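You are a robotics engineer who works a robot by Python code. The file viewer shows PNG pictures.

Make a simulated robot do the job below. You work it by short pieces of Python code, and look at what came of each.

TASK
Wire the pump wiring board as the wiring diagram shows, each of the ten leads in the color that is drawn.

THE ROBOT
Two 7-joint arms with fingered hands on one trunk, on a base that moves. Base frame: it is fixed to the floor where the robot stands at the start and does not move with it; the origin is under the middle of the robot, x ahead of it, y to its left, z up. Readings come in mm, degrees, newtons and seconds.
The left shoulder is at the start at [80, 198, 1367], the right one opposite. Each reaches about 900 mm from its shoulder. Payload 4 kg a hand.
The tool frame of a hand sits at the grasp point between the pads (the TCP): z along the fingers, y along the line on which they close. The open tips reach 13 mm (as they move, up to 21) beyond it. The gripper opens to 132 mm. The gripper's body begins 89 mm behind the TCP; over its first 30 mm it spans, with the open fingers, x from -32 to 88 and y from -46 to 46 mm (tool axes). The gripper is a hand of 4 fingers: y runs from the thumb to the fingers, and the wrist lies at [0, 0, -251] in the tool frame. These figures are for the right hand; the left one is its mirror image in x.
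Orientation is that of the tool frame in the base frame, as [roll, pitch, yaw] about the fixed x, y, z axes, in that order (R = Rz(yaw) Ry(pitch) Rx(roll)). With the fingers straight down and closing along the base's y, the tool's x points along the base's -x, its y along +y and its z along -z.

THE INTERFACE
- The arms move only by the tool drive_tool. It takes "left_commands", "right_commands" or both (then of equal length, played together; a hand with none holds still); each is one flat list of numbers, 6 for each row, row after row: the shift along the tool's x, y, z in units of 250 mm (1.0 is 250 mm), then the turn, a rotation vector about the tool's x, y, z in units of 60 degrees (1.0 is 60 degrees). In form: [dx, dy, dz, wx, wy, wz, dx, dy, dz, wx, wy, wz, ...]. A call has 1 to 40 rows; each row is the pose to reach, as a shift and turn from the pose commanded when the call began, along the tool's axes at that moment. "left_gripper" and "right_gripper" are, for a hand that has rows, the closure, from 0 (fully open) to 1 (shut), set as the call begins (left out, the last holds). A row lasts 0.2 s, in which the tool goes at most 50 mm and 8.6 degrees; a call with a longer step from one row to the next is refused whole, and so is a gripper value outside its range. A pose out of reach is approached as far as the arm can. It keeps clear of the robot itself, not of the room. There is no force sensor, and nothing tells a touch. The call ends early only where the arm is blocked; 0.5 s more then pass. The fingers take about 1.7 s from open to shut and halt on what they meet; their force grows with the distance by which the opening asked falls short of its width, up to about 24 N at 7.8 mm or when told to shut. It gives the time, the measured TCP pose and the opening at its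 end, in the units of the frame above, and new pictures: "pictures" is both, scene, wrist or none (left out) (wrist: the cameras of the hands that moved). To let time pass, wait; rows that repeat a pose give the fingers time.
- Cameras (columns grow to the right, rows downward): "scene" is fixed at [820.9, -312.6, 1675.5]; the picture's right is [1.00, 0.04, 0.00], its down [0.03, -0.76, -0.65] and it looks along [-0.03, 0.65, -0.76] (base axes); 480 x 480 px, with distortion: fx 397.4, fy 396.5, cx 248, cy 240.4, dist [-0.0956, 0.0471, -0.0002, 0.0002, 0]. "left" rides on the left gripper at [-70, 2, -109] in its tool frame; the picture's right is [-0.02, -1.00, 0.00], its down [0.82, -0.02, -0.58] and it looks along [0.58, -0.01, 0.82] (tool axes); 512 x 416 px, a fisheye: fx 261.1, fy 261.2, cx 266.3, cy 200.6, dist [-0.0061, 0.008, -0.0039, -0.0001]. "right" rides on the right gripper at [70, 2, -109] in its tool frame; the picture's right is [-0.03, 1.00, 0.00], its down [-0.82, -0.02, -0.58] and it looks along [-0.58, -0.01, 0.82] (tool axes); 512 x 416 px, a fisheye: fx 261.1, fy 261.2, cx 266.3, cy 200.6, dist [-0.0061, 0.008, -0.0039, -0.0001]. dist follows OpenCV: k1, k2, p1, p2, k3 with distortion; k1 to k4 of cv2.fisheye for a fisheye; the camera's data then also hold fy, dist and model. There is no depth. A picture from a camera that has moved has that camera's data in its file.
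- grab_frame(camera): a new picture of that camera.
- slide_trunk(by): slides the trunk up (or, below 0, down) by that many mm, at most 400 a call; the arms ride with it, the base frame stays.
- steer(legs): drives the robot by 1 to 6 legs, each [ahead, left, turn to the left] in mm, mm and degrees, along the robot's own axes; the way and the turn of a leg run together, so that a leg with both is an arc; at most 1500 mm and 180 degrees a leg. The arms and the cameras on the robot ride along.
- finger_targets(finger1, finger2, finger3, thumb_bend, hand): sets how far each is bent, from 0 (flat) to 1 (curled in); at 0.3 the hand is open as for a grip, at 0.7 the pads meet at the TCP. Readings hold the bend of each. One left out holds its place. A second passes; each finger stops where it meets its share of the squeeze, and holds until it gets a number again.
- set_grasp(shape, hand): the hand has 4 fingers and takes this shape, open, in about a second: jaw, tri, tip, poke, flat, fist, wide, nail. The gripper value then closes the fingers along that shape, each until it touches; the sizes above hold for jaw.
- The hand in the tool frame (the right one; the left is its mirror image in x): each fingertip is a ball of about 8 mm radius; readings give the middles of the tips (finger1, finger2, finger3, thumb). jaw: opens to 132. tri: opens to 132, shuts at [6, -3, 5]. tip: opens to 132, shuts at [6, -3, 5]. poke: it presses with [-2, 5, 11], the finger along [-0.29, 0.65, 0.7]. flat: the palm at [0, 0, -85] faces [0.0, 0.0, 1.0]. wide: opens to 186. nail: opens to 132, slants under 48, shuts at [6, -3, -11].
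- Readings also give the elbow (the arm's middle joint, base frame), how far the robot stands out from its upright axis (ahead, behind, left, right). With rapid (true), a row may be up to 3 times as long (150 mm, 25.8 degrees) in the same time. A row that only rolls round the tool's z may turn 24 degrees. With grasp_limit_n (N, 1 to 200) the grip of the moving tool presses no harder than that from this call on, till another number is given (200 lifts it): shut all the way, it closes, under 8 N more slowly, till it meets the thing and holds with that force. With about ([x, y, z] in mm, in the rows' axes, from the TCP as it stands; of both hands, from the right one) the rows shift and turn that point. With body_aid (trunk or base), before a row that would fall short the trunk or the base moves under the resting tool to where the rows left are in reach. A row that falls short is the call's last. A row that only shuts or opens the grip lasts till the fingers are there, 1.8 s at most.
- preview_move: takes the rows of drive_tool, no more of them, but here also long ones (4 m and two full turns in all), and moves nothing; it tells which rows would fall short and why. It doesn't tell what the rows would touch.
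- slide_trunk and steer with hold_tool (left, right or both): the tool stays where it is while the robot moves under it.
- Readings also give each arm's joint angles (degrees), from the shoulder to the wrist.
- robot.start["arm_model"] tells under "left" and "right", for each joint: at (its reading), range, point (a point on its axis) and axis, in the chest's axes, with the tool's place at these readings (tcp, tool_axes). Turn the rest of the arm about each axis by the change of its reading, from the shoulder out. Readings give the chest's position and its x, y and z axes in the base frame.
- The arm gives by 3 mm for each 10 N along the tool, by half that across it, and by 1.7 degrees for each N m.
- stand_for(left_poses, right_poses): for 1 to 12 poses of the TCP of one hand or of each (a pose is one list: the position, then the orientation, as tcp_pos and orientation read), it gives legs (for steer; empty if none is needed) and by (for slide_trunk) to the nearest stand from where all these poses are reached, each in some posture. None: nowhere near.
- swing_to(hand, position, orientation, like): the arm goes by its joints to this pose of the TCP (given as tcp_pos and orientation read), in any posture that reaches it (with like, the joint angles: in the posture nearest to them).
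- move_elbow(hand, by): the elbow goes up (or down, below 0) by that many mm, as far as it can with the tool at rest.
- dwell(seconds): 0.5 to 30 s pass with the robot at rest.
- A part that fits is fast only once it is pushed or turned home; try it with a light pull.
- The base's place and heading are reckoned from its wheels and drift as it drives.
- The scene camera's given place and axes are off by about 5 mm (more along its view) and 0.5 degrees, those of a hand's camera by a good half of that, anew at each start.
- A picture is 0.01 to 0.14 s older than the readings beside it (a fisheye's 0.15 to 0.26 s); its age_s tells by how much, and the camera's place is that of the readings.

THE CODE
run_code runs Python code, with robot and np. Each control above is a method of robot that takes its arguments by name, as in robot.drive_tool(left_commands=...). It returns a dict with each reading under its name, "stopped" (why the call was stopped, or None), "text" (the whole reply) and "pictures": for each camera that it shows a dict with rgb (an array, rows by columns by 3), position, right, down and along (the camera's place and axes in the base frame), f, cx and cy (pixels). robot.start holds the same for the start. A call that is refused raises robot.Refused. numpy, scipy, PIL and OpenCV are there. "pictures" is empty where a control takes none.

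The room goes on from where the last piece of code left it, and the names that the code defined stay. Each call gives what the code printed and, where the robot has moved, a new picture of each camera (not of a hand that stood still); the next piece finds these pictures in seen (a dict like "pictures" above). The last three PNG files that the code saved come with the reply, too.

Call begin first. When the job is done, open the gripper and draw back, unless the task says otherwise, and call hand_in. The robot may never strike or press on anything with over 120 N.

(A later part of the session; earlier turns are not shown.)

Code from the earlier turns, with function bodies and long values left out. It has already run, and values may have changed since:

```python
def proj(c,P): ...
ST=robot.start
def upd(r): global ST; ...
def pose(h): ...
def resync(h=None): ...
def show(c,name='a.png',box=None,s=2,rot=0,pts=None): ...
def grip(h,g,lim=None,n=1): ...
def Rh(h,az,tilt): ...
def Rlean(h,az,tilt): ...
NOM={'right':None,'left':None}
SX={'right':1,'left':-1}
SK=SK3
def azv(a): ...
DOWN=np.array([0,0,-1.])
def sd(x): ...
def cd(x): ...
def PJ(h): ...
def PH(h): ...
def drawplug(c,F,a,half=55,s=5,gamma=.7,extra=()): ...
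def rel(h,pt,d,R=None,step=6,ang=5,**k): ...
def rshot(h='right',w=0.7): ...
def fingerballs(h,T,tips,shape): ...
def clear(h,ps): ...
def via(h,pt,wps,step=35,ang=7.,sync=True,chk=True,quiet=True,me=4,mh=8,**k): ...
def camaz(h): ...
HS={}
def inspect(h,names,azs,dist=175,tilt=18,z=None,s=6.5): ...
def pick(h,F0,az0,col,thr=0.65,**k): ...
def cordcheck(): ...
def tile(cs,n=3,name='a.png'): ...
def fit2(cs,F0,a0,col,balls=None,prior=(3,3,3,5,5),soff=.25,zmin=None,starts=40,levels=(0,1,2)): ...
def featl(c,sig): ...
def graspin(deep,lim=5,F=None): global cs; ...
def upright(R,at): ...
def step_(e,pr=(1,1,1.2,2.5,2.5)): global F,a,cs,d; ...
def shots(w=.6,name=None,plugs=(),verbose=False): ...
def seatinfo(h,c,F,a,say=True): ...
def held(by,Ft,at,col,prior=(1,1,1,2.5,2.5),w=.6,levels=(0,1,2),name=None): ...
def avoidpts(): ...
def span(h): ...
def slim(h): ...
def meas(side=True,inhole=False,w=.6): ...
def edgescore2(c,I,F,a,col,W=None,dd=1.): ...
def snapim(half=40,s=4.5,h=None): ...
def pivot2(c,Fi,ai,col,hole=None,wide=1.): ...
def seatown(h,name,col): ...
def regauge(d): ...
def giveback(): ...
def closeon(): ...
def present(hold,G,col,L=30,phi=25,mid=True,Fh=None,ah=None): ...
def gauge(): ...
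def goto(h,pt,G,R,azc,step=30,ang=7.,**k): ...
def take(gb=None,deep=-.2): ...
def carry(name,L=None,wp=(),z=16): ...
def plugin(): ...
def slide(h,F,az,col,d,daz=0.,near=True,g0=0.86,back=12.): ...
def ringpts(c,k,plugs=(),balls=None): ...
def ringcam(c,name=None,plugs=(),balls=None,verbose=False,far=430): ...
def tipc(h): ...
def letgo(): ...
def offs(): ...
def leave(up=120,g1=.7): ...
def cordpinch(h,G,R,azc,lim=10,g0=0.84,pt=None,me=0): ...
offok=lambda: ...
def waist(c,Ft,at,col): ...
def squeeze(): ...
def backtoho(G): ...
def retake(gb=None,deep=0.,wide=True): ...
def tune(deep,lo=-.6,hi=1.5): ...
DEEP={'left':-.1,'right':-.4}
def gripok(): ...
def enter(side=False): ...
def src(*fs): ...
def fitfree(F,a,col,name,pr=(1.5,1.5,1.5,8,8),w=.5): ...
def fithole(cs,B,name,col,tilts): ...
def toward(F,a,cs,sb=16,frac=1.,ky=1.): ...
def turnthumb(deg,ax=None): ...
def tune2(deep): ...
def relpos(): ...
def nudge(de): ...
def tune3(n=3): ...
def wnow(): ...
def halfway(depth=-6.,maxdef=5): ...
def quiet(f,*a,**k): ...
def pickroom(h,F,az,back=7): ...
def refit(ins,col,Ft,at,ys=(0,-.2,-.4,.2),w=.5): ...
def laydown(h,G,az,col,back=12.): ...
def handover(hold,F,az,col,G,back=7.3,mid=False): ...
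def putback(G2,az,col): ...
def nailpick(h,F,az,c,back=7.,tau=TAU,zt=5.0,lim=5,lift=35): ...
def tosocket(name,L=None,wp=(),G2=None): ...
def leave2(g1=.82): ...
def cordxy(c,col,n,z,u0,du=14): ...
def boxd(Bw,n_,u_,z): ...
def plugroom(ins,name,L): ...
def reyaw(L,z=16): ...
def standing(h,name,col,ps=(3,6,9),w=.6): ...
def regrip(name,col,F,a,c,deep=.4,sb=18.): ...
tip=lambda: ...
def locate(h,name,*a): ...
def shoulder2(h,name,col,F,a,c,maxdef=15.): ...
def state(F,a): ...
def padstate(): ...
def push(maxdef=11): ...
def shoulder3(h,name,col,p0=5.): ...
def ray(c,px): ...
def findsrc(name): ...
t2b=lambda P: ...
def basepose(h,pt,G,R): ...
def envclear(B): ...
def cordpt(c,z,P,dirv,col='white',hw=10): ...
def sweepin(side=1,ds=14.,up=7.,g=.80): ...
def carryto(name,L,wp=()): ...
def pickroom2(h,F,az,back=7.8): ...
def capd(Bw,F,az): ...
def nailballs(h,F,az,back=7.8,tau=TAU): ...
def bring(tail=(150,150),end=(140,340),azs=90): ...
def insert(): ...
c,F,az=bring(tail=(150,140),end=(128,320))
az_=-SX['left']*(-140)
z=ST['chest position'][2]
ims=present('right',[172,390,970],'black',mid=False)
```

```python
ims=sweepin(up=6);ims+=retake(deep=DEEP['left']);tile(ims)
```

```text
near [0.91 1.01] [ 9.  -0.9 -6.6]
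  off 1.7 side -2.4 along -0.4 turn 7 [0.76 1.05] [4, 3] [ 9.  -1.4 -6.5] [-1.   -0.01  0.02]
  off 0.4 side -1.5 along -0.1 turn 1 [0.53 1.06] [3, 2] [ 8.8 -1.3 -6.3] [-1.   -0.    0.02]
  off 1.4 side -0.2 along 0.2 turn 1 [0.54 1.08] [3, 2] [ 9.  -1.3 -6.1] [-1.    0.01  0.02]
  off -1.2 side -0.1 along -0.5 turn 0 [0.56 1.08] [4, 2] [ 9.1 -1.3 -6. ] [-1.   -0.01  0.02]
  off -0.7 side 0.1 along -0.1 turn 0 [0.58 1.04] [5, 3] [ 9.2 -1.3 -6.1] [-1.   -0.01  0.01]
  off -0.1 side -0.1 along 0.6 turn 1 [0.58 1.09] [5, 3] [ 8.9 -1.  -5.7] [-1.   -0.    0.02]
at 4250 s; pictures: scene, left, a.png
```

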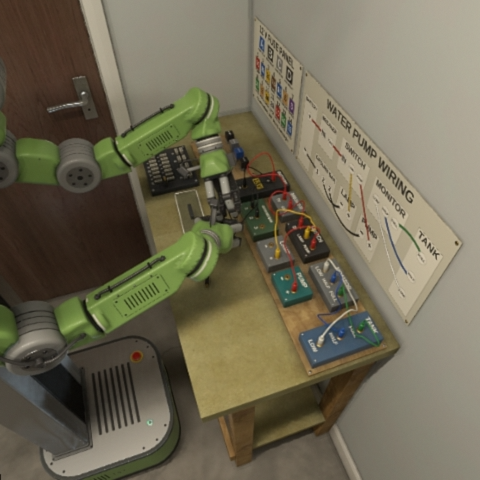

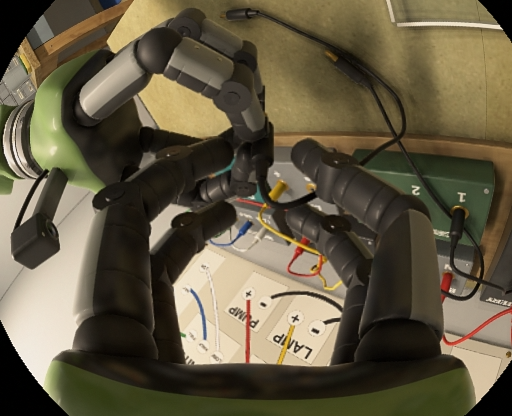

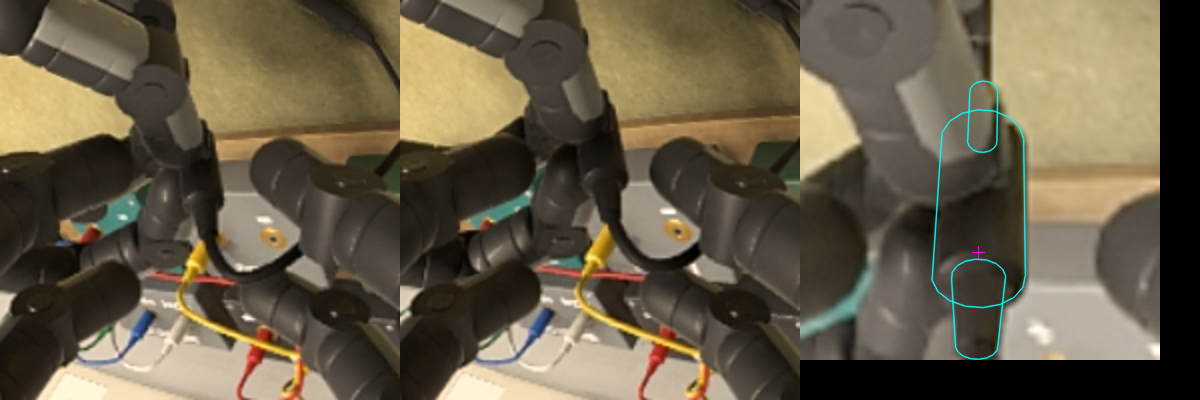

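```python
ims=squeeze();ims+=letgo();tile(ims)
```

```text
span 21.1 holder shift 0.7 waist (np.float64(0.66), np.float64(0.8))
span 21.1 offset -1.1 from front 19.1 axis [-0.39 -0.02  0.92]
[1.16 0.77] [5, 7] 21.1
at 4260 s; pictures: scene, right, left, a.png
```

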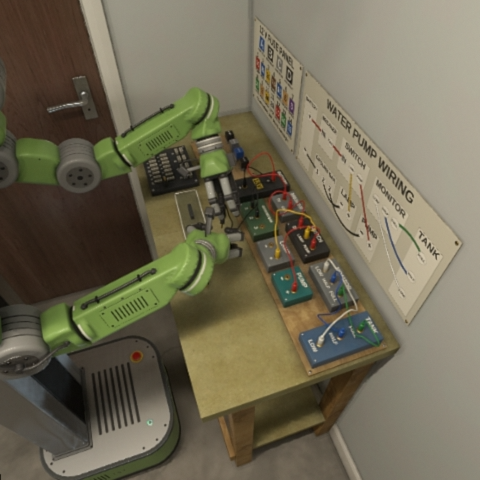

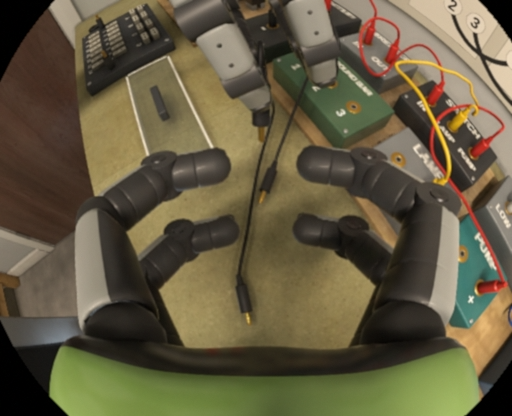

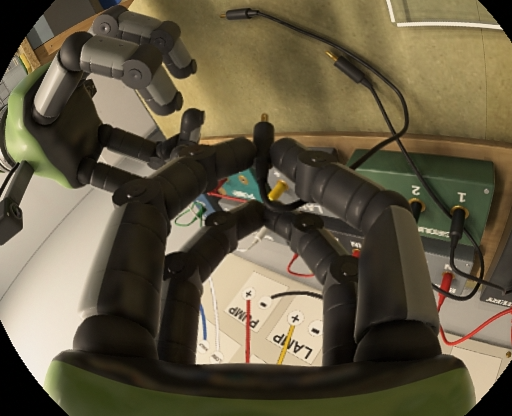

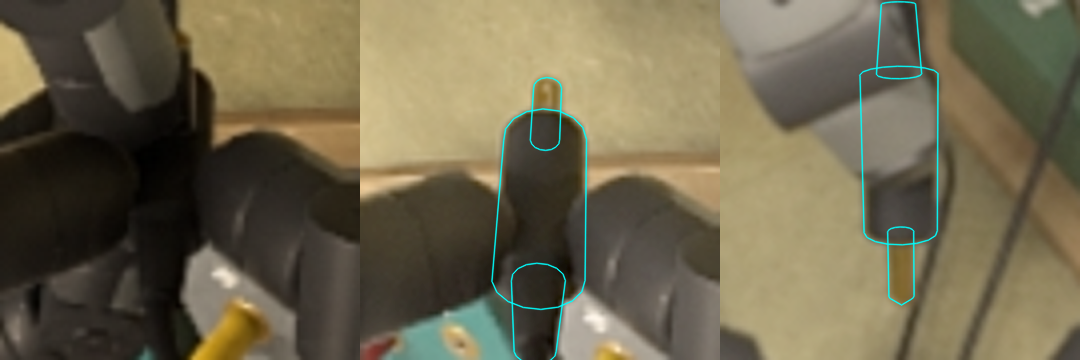

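```python
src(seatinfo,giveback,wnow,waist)
print(PJ('left'),SX)
c=HS.get('cs')['left'];c=rshot('left',.5);print(waist(c,HS['Fi'],HS['ai'],'black'))
tile([np.array(show(c,None,(226,100,306,200),7))])
```

```text
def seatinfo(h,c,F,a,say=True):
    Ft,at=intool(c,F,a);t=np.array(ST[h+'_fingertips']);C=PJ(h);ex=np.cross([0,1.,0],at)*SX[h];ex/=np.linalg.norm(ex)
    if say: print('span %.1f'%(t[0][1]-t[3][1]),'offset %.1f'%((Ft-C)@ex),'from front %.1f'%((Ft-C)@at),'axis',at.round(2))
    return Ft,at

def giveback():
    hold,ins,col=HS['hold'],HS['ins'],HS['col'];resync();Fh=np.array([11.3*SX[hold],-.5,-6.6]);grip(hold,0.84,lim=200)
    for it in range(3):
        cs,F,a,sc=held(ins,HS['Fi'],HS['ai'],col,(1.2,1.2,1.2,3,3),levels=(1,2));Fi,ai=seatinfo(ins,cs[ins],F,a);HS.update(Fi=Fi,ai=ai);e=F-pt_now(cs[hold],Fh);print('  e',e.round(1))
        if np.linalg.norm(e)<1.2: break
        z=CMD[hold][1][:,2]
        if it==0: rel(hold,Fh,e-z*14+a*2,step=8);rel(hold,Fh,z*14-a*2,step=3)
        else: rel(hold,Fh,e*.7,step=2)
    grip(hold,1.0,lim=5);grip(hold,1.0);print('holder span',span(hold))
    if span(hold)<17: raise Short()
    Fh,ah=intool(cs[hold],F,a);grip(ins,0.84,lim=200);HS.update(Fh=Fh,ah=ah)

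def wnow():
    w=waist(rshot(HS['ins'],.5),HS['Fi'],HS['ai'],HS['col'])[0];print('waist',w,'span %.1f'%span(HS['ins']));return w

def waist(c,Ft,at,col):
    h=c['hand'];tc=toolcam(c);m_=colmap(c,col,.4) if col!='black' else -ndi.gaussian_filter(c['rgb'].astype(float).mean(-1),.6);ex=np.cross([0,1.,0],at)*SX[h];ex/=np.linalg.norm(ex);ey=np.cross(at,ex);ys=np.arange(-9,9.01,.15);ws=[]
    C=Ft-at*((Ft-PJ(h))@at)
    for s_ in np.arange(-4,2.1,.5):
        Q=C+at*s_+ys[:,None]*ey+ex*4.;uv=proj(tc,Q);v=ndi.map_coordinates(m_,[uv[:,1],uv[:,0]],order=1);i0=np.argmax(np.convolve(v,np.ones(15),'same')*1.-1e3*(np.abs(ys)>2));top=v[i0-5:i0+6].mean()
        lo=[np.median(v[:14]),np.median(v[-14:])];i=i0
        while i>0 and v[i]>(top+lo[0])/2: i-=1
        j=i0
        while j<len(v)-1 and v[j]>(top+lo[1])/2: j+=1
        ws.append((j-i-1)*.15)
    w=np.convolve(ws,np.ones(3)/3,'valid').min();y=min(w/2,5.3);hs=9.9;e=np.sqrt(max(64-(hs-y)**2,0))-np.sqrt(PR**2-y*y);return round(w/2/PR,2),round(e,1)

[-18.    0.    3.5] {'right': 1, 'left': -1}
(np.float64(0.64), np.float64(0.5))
at 4261 s; pictures: scene, a.png
```

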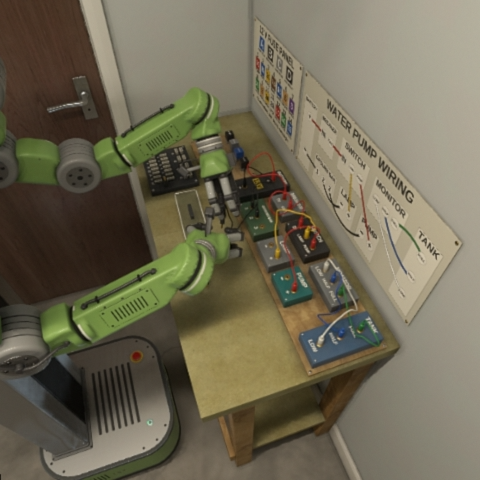

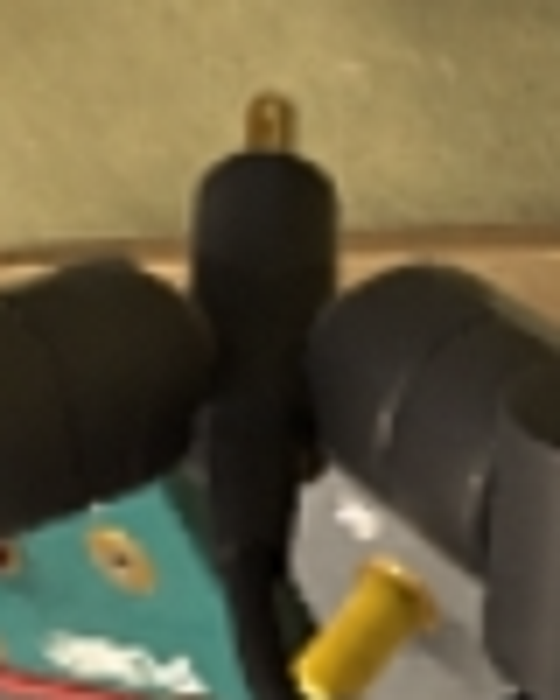

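```python
for L in(-60,-50,-40,-30): print(L,plugroom('left','G3',L))
carryto('G3',-50,wp=[(205,395,985),(260,405,975)])
```

```text
-60 ((13.0, 'G2'), 131.9)
-50 ((6.7, 'G2'), 134.7)
-40 ((0.6, 'G2'), 138.6)
-30 ((-4.9, 'G2'), 141.9)
 tip [ 0.5 -1.  15.7]  tilt [-1.2 -1.4] err [ 0.4  0.4 -0.2] fit 0.74 n [5] span 21.7 offset -1.1 from front 19.3 axis [-0.39  0.01  0.92]
waist (np.float64(0.22), np.float64(-5.2))
at 4272 s; pictures: scene, right, left, a.png
```

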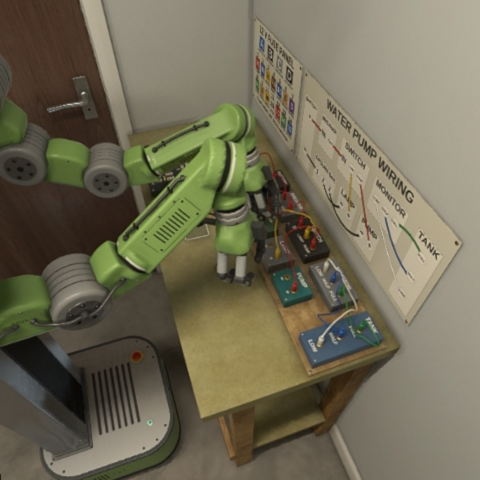

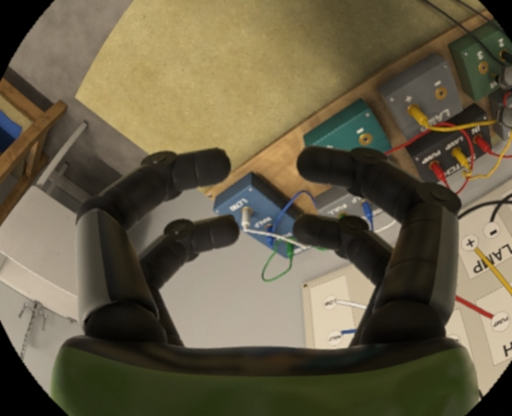

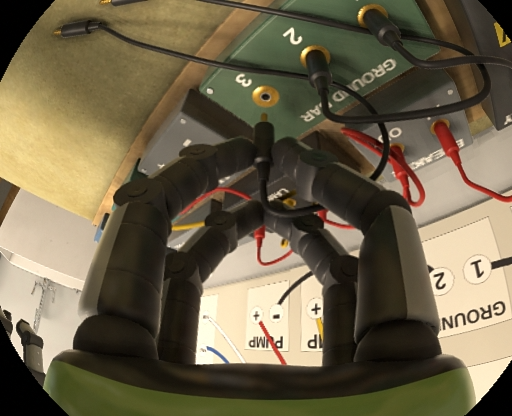

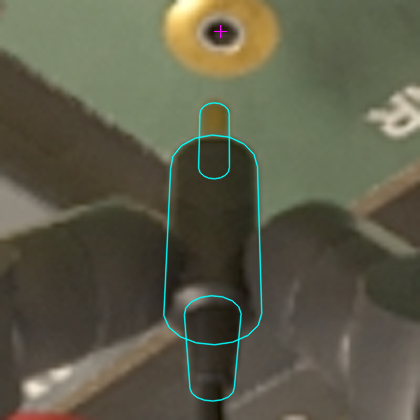

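```python
insert()
```

```text
tip [ 1.3 -1.4 15.8] tilt [-0.2 -2.3] err [ 0.4 0.4 -0.2] 0.72 20.0 -1.1 19.2

waist 0.28
 tip [ 1.1 -1.8 4.6] tilt [ 1.1 -1.3] err [ 0.5 -0.8 -0.2] 0.77 19.9 -1.3 19.1
 tip [ 0.3 -1. 1.7] tilt [ 0.9 -1.5] err [ 1.3 -0.5 0.2] 0.79 19.9 -1.4 18.9
 tip [-0.3 -0.1 1.4] tilt [ 0.9 -1.4] err [-0.2 -0.4 -1.3] 0.80 19.9 -1.5 18.7
 tip [ 0.3 -0.3 -0. ] tilt [ 0.3 -0.7] err [ 1.7 -1.4 0.4] 0.76 19.9 -1.6 18.6
 tip [ 1. -0.6 -2. ] tilt [ 1.2 -2.7] err [ 1.8 -0.5 -1. ] 0.71 19.4 -1.7 18.5
 tip [ 1.1 -1.3 -2.6] tilt [ 3.5 -4.8] err [ 0.2 -0.7 -1.2] 0.70 16.1 -1.9 18.3
 tip [ 1.1 -1.1 -2.4] tilt [ 4.8 -5.4] err [ 0.6 -0.5 -0.2] 0.70 16.1 -2.0 18.2

Traceback (most recent call last):
  File "code393", line 1, in <module>
    insert()
    ~~~~~~^^
  File "code367", line 5, in insert
    if not HS['good']: raise Short()
                       ^^^^^^^^^^^^^
Short
at 4283 s; pictures: scene, left, a.png
```

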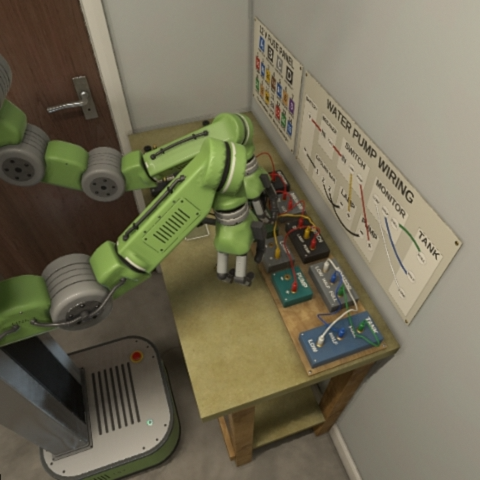

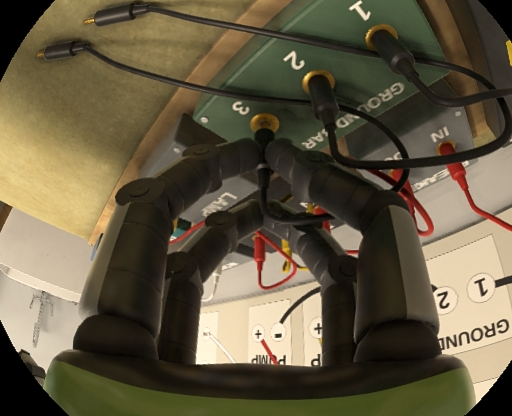

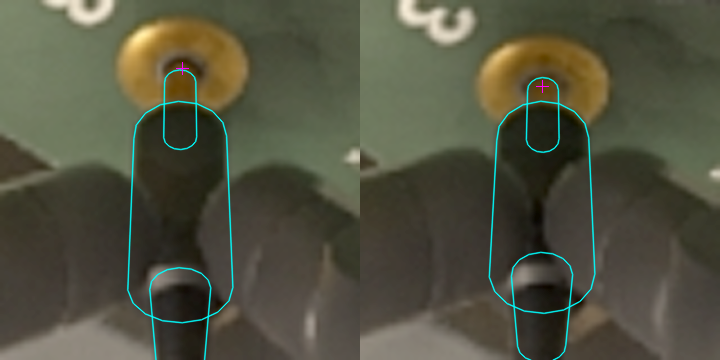

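```python
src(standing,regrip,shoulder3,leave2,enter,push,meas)
c=rshot('left',.5);tile([np.array(show(c,None,(206,95,326,235),6))]);print(ST['left_fingertips'])
```

```text
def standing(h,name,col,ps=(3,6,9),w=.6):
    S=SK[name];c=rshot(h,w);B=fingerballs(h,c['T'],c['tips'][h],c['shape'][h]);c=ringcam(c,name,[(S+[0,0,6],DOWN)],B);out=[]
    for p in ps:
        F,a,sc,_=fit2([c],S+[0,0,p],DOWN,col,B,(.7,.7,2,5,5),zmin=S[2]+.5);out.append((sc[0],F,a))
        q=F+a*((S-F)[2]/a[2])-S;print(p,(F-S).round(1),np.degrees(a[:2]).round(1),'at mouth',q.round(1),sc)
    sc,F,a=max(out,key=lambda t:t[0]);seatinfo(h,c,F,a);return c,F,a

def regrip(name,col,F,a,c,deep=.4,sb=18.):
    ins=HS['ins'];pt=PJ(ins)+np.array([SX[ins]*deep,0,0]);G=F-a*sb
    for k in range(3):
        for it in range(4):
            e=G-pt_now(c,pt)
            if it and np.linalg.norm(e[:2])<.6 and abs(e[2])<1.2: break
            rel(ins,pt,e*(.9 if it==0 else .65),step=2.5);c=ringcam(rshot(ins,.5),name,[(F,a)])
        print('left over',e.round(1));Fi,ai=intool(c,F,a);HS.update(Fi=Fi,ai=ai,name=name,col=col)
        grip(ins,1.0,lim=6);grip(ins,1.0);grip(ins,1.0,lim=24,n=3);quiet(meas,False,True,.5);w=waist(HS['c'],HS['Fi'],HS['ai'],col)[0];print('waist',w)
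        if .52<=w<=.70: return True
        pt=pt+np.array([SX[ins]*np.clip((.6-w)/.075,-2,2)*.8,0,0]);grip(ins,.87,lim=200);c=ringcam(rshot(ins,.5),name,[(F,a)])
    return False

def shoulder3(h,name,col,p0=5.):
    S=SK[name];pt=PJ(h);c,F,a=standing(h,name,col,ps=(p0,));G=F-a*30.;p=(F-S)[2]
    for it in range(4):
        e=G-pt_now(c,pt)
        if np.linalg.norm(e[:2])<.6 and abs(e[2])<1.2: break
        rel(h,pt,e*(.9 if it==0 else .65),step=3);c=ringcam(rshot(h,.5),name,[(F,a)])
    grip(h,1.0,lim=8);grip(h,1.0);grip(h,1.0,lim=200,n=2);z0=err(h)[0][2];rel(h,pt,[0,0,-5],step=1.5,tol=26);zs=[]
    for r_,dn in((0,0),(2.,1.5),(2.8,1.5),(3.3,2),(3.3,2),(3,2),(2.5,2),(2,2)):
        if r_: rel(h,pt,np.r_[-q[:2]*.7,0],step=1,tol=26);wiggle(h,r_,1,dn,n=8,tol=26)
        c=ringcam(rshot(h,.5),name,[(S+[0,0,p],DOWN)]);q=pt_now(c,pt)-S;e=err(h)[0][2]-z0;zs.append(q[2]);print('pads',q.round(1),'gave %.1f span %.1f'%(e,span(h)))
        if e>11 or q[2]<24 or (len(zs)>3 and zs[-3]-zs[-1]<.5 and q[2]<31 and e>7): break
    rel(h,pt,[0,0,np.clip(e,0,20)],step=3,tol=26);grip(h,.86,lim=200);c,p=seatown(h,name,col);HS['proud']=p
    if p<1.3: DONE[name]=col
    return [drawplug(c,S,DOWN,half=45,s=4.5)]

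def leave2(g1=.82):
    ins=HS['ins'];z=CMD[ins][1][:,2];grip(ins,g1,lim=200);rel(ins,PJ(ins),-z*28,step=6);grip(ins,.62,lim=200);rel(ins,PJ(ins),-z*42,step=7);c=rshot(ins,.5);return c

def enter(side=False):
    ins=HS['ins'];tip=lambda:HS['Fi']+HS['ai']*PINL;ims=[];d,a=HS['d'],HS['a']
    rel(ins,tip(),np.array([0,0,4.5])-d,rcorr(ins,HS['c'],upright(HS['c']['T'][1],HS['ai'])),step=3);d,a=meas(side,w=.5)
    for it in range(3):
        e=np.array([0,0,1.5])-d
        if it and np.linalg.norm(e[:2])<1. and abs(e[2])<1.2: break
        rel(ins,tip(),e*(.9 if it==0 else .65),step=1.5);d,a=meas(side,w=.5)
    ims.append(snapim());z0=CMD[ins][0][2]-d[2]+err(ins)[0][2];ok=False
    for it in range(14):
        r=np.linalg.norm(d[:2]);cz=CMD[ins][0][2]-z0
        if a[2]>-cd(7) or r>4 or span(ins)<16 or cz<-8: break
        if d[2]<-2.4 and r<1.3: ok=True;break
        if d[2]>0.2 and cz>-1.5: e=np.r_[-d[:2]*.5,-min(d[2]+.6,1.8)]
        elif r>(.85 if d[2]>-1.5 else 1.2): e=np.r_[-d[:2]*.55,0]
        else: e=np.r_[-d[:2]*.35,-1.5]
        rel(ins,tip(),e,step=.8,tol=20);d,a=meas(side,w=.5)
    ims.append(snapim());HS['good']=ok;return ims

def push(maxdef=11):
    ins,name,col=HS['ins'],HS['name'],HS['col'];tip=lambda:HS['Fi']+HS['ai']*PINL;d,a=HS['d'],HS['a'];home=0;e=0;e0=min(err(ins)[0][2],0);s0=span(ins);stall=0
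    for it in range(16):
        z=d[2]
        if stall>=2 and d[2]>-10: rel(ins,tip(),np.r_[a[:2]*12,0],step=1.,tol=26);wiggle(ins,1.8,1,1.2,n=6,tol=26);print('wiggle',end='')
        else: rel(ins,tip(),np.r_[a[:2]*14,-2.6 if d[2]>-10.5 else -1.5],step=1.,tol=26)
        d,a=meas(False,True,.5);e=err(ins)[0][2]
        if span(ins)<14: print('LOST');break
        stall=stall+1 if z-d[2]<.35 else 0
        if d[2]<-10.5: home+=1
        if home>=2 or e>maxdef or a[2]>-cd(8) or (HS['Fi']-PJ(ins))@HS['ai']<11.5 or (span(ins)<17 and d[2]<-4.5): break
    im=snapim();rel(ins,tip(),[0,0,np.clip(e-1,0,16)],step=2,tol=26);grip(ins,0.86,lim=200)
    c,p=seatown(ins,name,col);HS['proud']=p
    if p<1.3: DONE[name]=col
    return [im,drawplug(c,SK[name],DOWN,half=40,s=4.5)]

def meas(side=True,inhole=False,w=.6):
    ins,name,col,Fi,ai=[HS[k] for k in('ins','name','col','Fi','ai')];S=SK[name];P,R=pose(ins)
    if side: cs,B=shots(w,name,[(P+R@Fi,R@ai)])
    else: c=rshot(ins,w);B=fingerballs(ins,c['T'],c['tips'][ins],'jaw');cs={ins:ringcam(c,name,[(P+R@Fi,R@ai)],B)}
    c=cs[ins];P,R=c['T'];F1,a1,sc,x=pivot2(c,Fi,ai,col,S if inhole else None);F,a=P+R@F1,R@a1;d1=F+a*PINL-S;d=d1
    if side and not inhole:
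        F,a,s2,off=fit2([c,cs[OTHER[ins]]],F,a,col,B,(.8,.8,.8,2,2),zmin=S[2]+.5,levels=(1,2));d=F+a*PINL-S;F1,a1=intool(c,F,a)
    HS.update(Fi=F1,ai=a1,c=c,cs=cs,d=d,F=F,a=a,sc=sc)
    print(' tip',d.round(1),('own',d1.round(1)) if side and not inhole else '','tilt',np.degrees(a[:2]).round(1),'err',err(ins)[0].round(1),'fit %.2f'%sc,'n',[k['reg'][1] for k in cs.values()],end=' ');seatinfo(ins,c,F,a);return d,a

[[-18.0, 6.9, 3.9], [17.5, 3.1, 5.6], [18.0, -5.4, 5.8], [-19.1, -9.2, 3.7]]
at 4283 s; pictures: scene, a.png
```

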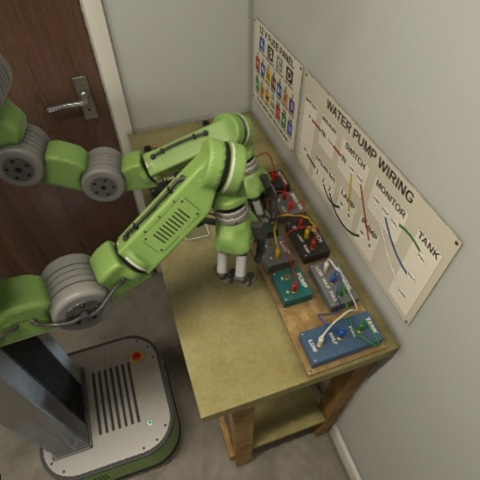

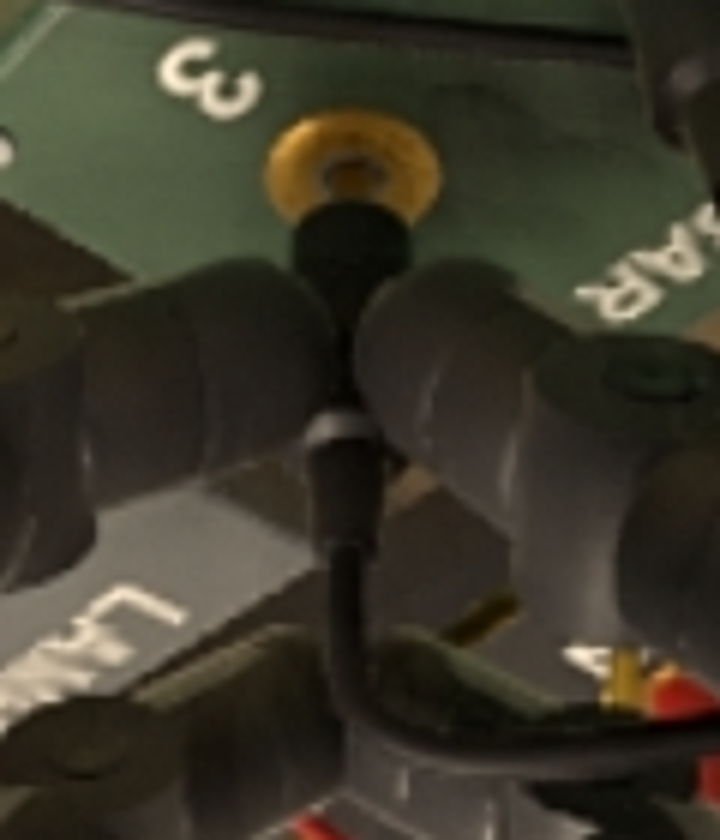

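```python
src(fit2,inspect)
h='left';name='G3';S=SK[name];c=rshot(h,.5);B=fingerballs(h,c['T'],c['tips'][h],c['shape'][h]);c=ringcam(c,name,[(S+[0,0,6],DOWN)],B)
ims=[]
ex=-azv(camaz(h));print(camaz(h),ex)
for tl in(5,10,15,20):
  for p in(7,9,11):
    a0=DOWN*cd(tl)-ex*sd(tl);F0=S-a0*p
    F,a,sc,_=fit2([c],F0,a0,'black',B,(.5,.5,1,2,2),zmin=S[2]+.5)
    q=F+a*((S-F)[2]/a[2])-S;print(tl,p,(F-S).round(1),np.degrees(a[:2]).round(1),'mouth',q.round(1),sc,end=' ');seatinfo(h,c,F,a)
    if p==9: ims.append(drawplug(c,F,a,half=50,s=4))
tile(ims,4)
```

```text
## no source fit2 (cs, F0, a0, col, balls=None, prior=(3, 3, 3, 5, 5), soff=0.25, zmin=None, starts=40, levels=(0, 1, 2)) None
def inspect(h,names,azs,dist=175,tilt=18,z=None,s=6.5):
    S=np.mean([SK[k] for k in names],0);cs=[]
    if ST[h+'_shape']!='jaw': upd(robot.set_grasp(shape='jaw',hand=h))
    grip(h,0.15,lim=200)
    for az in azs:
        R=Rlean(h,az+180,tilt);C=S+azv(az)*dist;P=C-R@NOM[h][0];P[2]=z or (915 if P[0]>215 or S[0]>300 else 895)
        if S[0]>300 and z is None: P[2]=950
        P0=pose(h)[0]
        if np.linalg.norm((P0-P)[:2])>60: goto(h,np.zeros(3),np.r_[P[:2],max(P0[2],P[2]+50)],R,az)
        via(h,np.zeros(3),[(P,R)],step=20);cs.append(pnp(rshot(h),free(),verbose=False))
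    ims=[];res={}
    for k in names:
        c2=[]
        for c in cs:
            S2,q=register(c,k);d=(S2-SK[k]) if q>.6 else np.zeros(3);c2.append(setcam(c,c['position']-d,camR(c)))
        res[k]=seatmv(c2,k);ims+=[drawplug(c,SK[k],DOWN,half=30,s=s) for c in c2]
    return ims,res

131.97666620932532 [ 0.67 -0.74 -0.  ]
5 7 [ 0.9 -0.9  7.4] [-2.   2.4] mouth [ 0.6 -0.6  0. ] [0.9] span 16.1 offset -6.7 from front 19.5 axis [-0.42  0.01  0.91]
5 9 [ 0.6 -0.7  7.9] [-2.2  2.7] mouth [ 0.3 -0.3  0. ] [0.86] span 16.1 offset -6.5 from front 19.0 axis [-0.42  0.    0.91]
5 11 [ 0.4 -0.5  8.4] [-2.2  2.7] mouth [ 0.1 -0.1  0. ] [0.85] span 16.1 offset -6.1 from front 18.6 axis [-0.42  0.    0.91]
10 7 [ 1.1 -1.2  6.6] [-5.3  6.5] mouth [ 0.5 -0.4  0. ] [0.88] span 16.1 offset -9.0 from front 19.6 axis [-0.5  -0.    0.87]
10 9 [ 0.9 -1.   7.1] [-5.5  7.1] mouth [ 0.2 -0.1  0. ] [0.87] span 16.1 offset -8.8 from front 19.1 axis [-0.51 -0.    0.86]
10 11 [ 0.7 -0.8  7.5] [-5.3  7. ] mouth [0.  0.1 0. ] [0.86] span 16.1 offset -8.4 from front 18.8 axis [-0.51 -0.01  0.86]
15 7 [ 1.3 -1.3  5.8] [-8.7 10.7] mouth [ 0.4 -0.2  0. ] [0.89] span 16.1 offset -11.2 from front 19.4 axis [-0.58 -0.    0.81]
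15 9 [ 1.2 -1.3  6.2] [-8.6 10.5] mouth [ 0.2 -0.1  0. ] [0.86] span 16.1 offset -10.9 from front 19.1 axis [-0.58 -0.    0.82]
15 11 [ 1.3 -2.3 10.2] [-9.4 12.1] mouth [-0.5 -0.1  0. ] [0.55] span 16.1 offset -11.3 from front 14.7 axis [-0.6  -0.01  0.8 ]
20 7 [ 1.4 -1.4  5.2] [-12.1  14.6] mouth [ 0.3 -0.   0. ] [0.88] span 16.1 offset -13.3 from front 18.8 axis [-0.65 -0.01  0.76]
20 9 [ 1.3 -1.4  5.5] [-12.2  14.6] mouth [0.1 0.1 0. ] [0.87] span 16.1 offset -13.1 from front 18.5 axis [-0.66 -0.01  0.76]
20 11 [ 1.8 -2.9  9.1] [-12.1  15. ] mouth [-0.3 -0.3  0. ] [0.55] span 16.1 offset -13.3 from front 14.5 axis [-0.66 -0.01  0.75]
at 4284 s; pictures: scene, a.png
```

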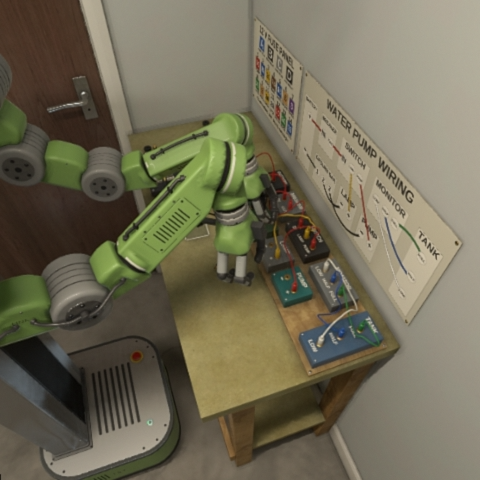

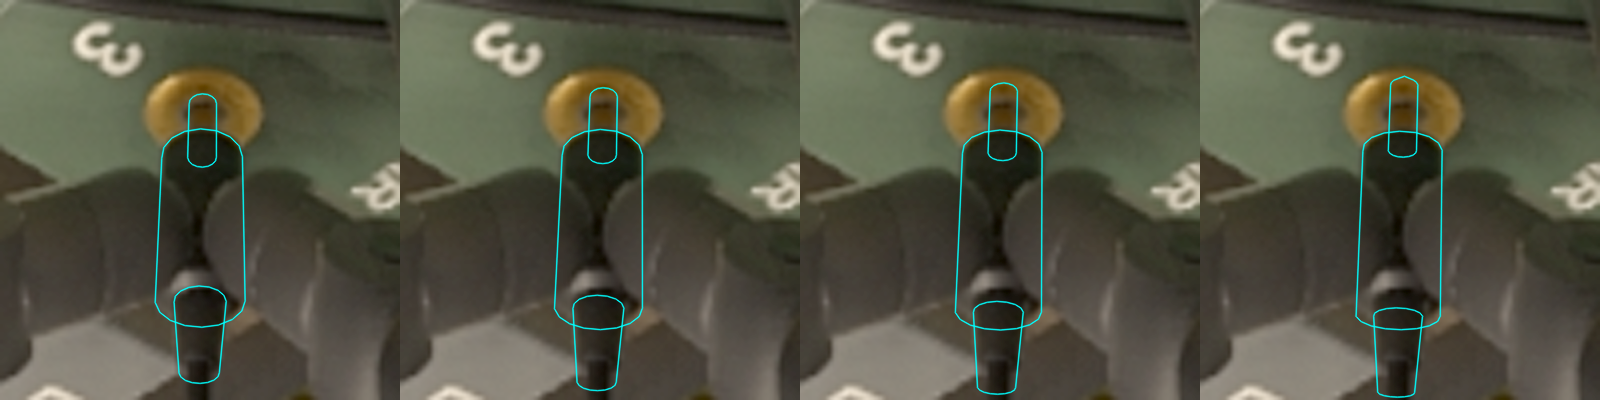

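```python
grip(h,1.0,lim=8,n=2);grip(h,1.0,lim=3,n=2);print(span(h));grip(h,.87,lim=200);print(span(h))
c,F,a=standing(h,'G3','black',ps=(4,6,8));tile([drawplug(c,F,a,half=50,s=6),np.array(show(c,None,(206,95,326,235),4))])
```

```text
12.8
33.2
4 [ 0.1 -0.9  2.8] [ 3.  -1.9] at mouth [ 0.3 -1.   0. ] [0.68]
6 [-0.7  0.1  3.8] [-0.8  3.7] at mouth [-0.7  0.3  0. ] [0.69]
8 [-1.2  0.7  4.6] [-2.8  5.9] at mouth [-1.4  1.1  0. ] [0.7]
span 33.2 offset -5.3 from front 21.4 axis [-0.47 -0.03  0.88]
at 4287 s; pictures: scene, left, a.png
```

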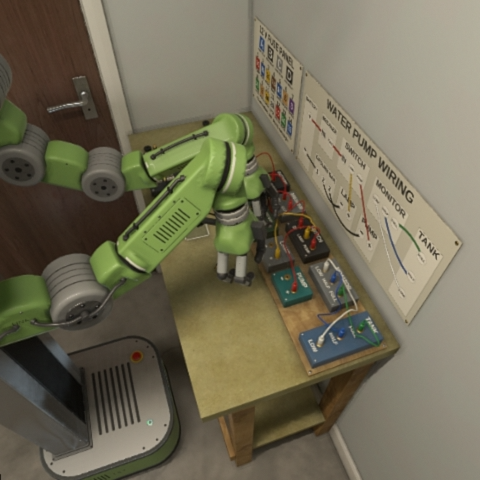

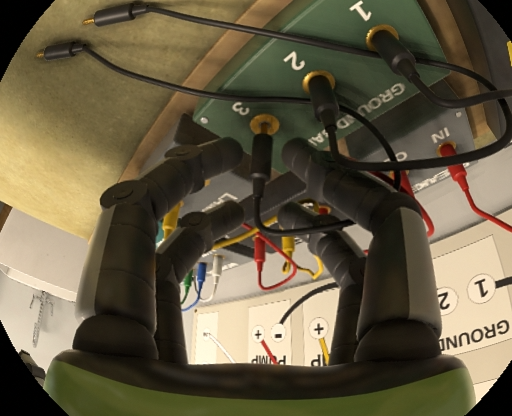

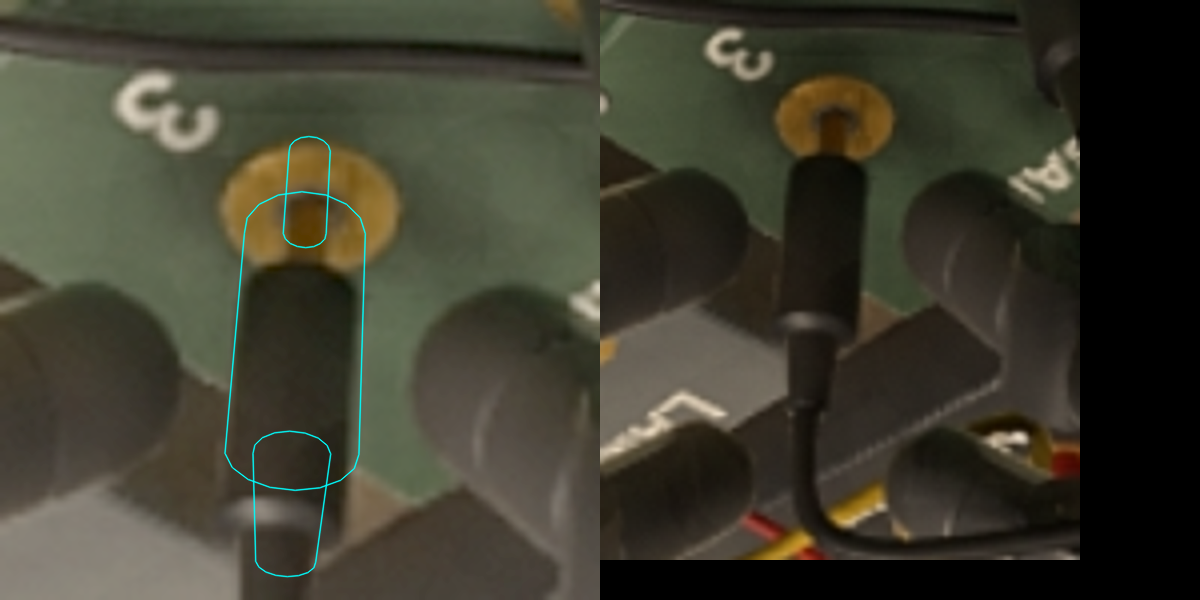

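```python
def leanfit(h,name,col,c,tls=(5,10,15,20,25,30),ps=(7,8,9,10),side=0.):
    S=SK[name];B=fingerballs(h,c['T'],c['tips'][h],c['shape'][h]);ex=-azv(camaz(h));ey=np.cross([0,0,1.],ex);out=[]
    for tl in tls:
        best=None
        for p in ps:
            a0=DOWN*cd(tl)-ex*sd(tl)-ey*sd(side);a0/=np.linalg.norm(a0);F0=S-a0*p
            F,a,sc,_=fit2([c],F0,a0,col,B,(.3,.3,.6,1.5,1.5),zmin=S[2]+.5)
            if best is None or sc[0]>best[0]: best=(sc[0],F,a,p)
        sc,F,a,p=best;q=F+a*((S-F)[2]/a[2])-S;print(tl,p,(F-S).round(1),'lean far %.1f side %.1f'%(-np.degrees(a@ex),-np.degrees(a@ey)),'mouth',q.round(1),sc,end=' ');seatinfo(h,c,F,a);out.append(best)
    return out
out=leanfit(h,'G3','black',c)
tile([drawplug(c,o[1],o[2],half=55,s=4.5) for o in out],3)
```

```text
5 9 [ 0.6 -1.5 10. ] lean far 3.3 side -3.1 mouth [ 0.6 -0.7  0. ] 0.83 span 33.2 offset -6.7 from front 16.0 axis [-0.42 -0.05  0.91]
10 8 [ 1.1 -1.9  8.8] lean far 8.3 side -3.4 mouth [ 0.6 -0.6  0. ] 0.83 span 33.2 offset -8.9 from front 16.6 axis [-0.5  -0.05  0.86]
15 7 [ 1.4 -2.3  7.7] lean far 13.3 side -3.6 mouth [ 0.6 -0.6  0. ] 0.83 span 33.2 offset -11.0 from front 16.6 axis [-0.57 -0.06  0.82]
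20 7 [ 1.5 -2.5  7.3] lean far 19.3 side -3.1 mouth [ 0.1 -0.3  0. ] 0.84 span 33.2 offset -13.1 from front 15.6 axis [-0.66 -0.05  0.75]
25 7 [ 1.7 -2.7  6.4] lean far 23.9 side -3.4 mouth [ 0.  -0.2  0. ] 0.84 span 33.2 offset -15.0 from front 15.1 axis [-0.72 -0.05  0.69]
30 7 [ 1.9 -2.8  5.7] lean far 28.4 side -3.1 mouth [-0.  -0.2  0. ] 0.83 span 33.2 offset -16.9 from front 14.2 axis [-0.78 -0.05  0.62]
at 4287 s; pictures: a.png
```

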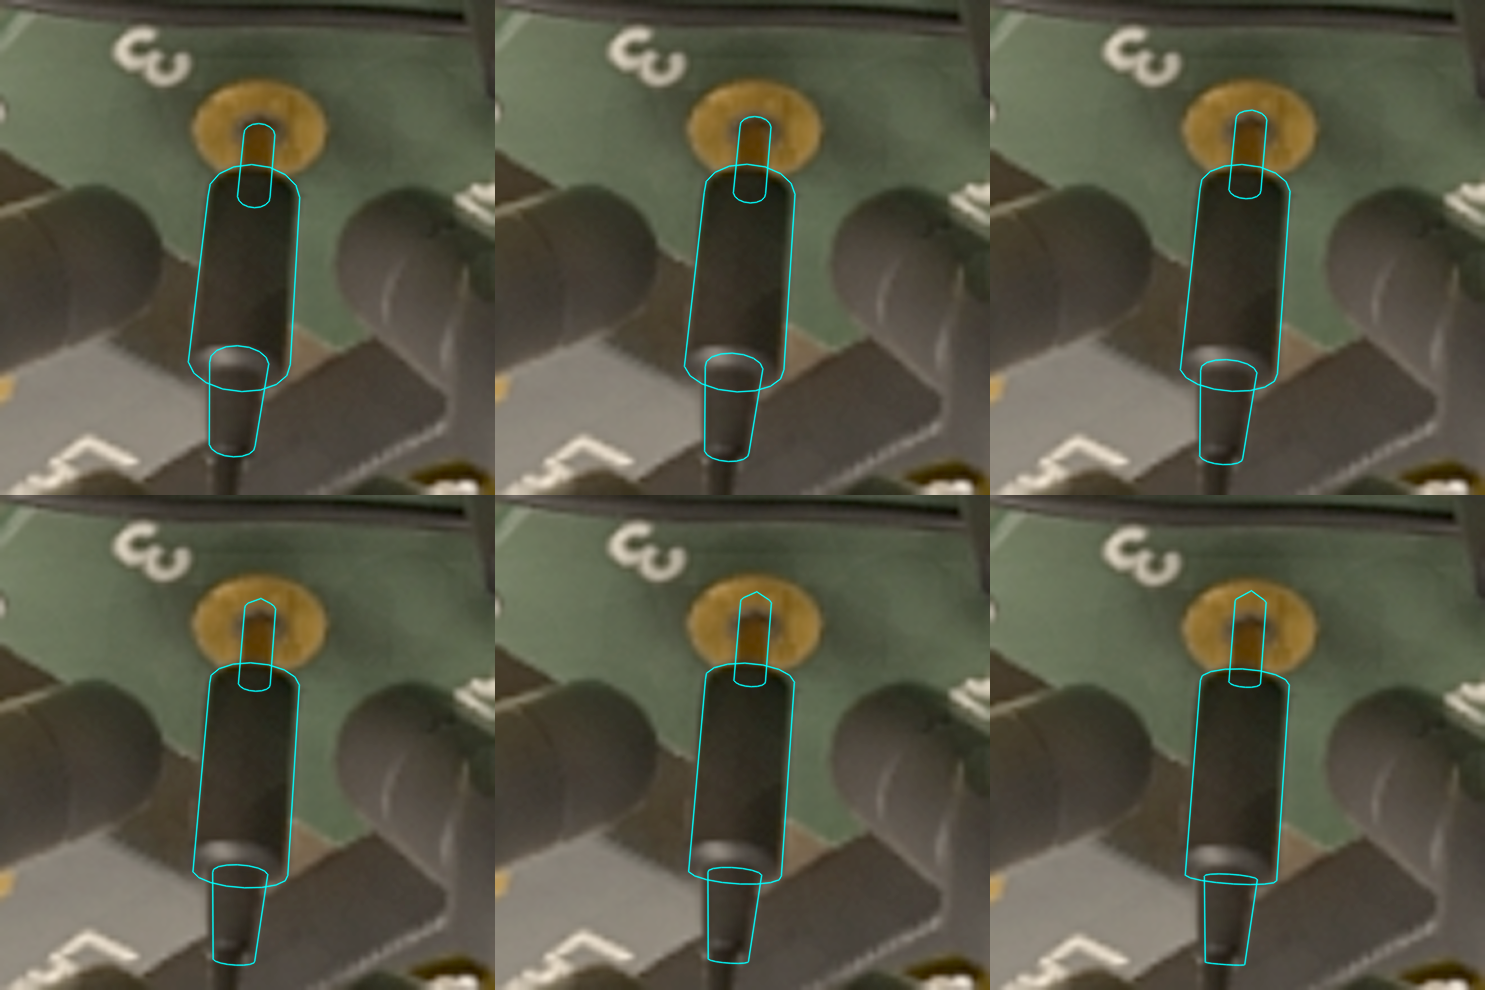

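```python
hr='right';azr=222;R=Rlean(hr,azr+180,18);C=S+azv(azr)*225;P=C-R@NOM[hr][0];P[2]=920
print(P,clear(hr,[(P,R)]),ST['right_shape'])
upd(robot.set_grasp(shape='jaw',hand=hr));grip(hr,0.3,lim=200);print(clear(hr,[(P,R)]))
P1=np.r_[(P+azv(azr)*60)[:2],1000]
goto(hr,np.zeros(3),P1,R,azr);via(hr,np.zeros(3),[(P,R)],step=15)
cr=rshot(hr,.6);uv=proj(cr,(S+[0,0,20])[None])[0];print(uv)
tile([np.array(show(cr,None,(int(uv[0])-45,int(uv[1])-45,int(uv[0])+45,int(uv[1])+45),9))])
```

```text
[192.2 323.1 920. ] ((np.float64(44.03075346720428), 'L+'), np.float64(49.98544805899225)) nail
((np.float64(23.295972981036652), 'box2'), np.float64(58.00441338142383))
[271.46 262.06]
at 4295 s; pictures: scene, right, a.png
```

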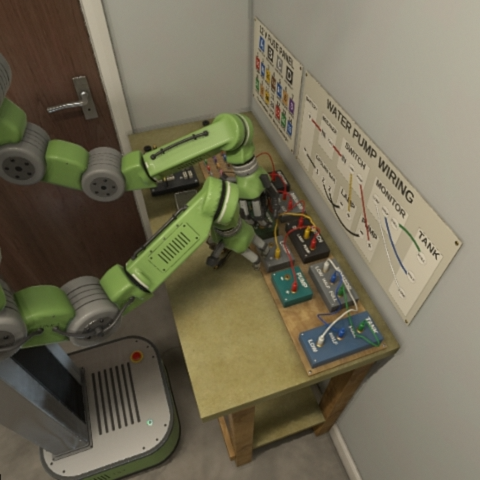

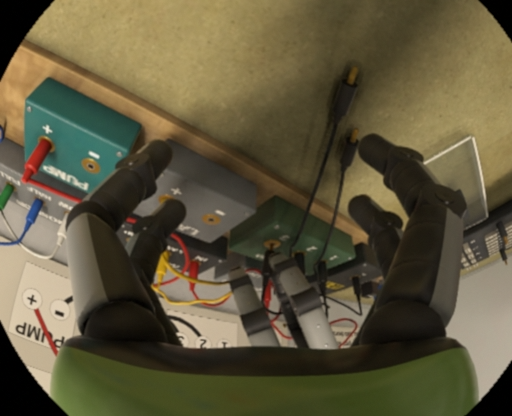

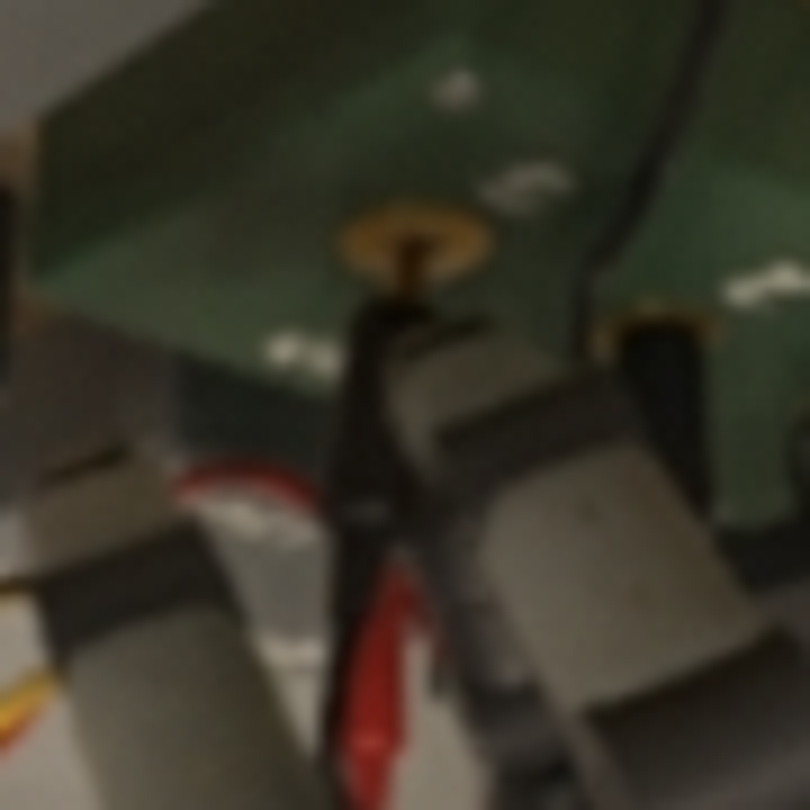

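```python
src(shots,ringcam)
cs,B=shots(.5,'G3',[(out[1][1],out[1][2])])
res=[]
for o in out[:4]:
    F,a,sc,off=fit2([cs['left'],cs['right']],o[1],o[2],'black',B,(.5,.5,1,3,3),zmin=S[2]+.5);ex=-azv(camaz(h));ey=np.cross([0,0,1.],ex)
    print((F-S).round(1),'lean far %.1f side %.1f'%(-np.degrees(a@ex),-np.degrees(a@ey)),sc,[k['reg'] for k in cs.values()]);res.append((sum(sc),F,a))
_,F,a=max(res,key=lambda t:t[0])
tile([drawplug(cs['left'],F,a,half=55,s=5),drawplug(cs['right'],F,a,half=34,s=8)])
```

```text
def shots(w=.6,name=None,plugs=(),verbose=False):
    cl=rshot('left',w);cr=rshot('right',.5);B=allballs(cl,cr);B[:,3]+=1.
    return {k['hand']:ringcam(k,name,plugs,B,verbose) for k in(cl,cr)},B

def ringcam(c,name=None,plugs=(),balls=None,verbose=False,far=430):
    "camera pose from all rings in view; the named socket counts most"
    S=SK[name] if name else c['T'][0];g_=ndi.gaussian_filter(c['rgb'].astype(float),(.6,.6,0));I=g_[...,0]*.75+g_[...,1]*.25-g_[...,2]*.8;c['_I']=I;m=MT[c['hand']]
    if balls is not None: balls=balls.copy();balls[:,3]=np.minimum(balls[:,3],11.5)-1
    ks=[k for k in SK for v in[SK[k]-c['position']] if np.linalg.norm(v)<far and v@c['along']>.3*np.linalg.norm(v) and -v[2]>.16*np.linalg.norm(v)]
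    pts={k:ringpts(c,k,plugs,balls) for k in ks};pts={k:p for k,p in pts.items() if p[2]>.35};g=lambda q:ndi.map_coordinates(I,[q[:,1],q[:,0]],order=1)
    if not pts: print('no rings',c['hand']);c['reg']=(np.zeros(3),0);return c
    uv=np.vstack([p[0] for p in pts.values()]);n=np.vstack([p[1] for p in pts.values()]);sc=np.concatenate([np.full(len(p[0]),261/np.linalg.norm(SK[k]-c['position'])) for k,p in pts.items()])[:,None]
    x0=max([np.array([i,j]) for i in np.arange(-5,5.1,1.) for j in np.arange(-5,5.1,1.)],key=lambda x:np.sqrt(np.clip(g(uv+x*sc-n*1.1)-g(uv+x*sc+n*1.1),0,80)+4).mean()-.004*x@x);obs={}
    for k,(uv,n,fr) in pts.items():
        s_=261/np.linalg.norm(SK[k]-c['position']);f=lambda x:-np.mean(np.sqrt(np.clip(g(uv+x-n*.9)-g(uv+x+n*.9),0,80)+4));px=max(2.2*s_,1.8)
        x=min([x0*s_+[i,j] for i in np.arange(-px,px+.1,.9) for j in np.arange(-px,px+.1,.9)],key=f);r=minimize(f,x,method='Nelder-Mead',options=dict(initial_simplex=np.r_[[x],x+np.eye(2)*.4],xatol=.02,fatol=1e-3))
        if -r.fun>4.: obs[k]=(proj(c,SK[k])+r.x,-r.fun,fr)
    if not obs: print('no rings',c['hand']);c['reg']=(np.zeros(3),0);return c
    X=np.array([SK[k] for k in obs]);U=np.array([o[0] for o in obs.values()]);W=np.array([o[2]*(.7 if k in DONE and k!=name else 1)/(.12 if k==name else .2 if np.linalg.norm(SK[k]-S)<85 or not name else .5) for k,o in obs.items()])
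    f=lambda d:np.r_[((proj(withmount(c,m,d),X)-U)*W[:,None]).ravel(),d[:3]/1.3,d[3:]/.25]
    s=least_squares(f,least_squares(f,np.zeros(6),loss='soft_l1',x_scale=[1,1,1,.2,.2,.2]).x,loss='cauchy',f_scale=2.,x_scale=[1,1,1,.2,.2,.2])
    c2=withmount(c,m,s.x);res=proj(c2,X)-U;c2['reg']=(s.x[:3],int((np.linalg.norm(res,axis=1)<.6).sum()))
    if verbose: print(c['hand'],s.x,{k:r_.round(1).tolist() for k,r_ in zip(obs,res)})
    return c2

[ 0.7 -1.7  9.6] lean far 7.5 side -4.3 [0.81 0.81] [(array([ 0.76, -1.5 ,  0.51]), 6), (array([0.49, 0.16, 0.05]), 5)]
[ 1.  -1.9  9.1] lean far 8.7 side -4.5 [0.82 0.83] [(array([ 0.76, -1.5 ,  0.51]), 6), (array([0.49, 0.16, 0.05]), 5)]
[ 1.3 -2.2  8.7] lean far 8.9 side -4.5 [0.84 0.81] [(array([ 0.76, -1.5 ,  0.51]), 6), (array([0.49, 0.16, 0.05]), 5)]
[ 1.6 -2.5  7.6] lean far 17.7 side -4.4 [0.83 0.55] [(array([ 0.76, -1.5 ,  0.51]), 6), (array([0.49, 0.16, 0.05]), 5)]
at 4296 s; pictures: scene, a.png
```

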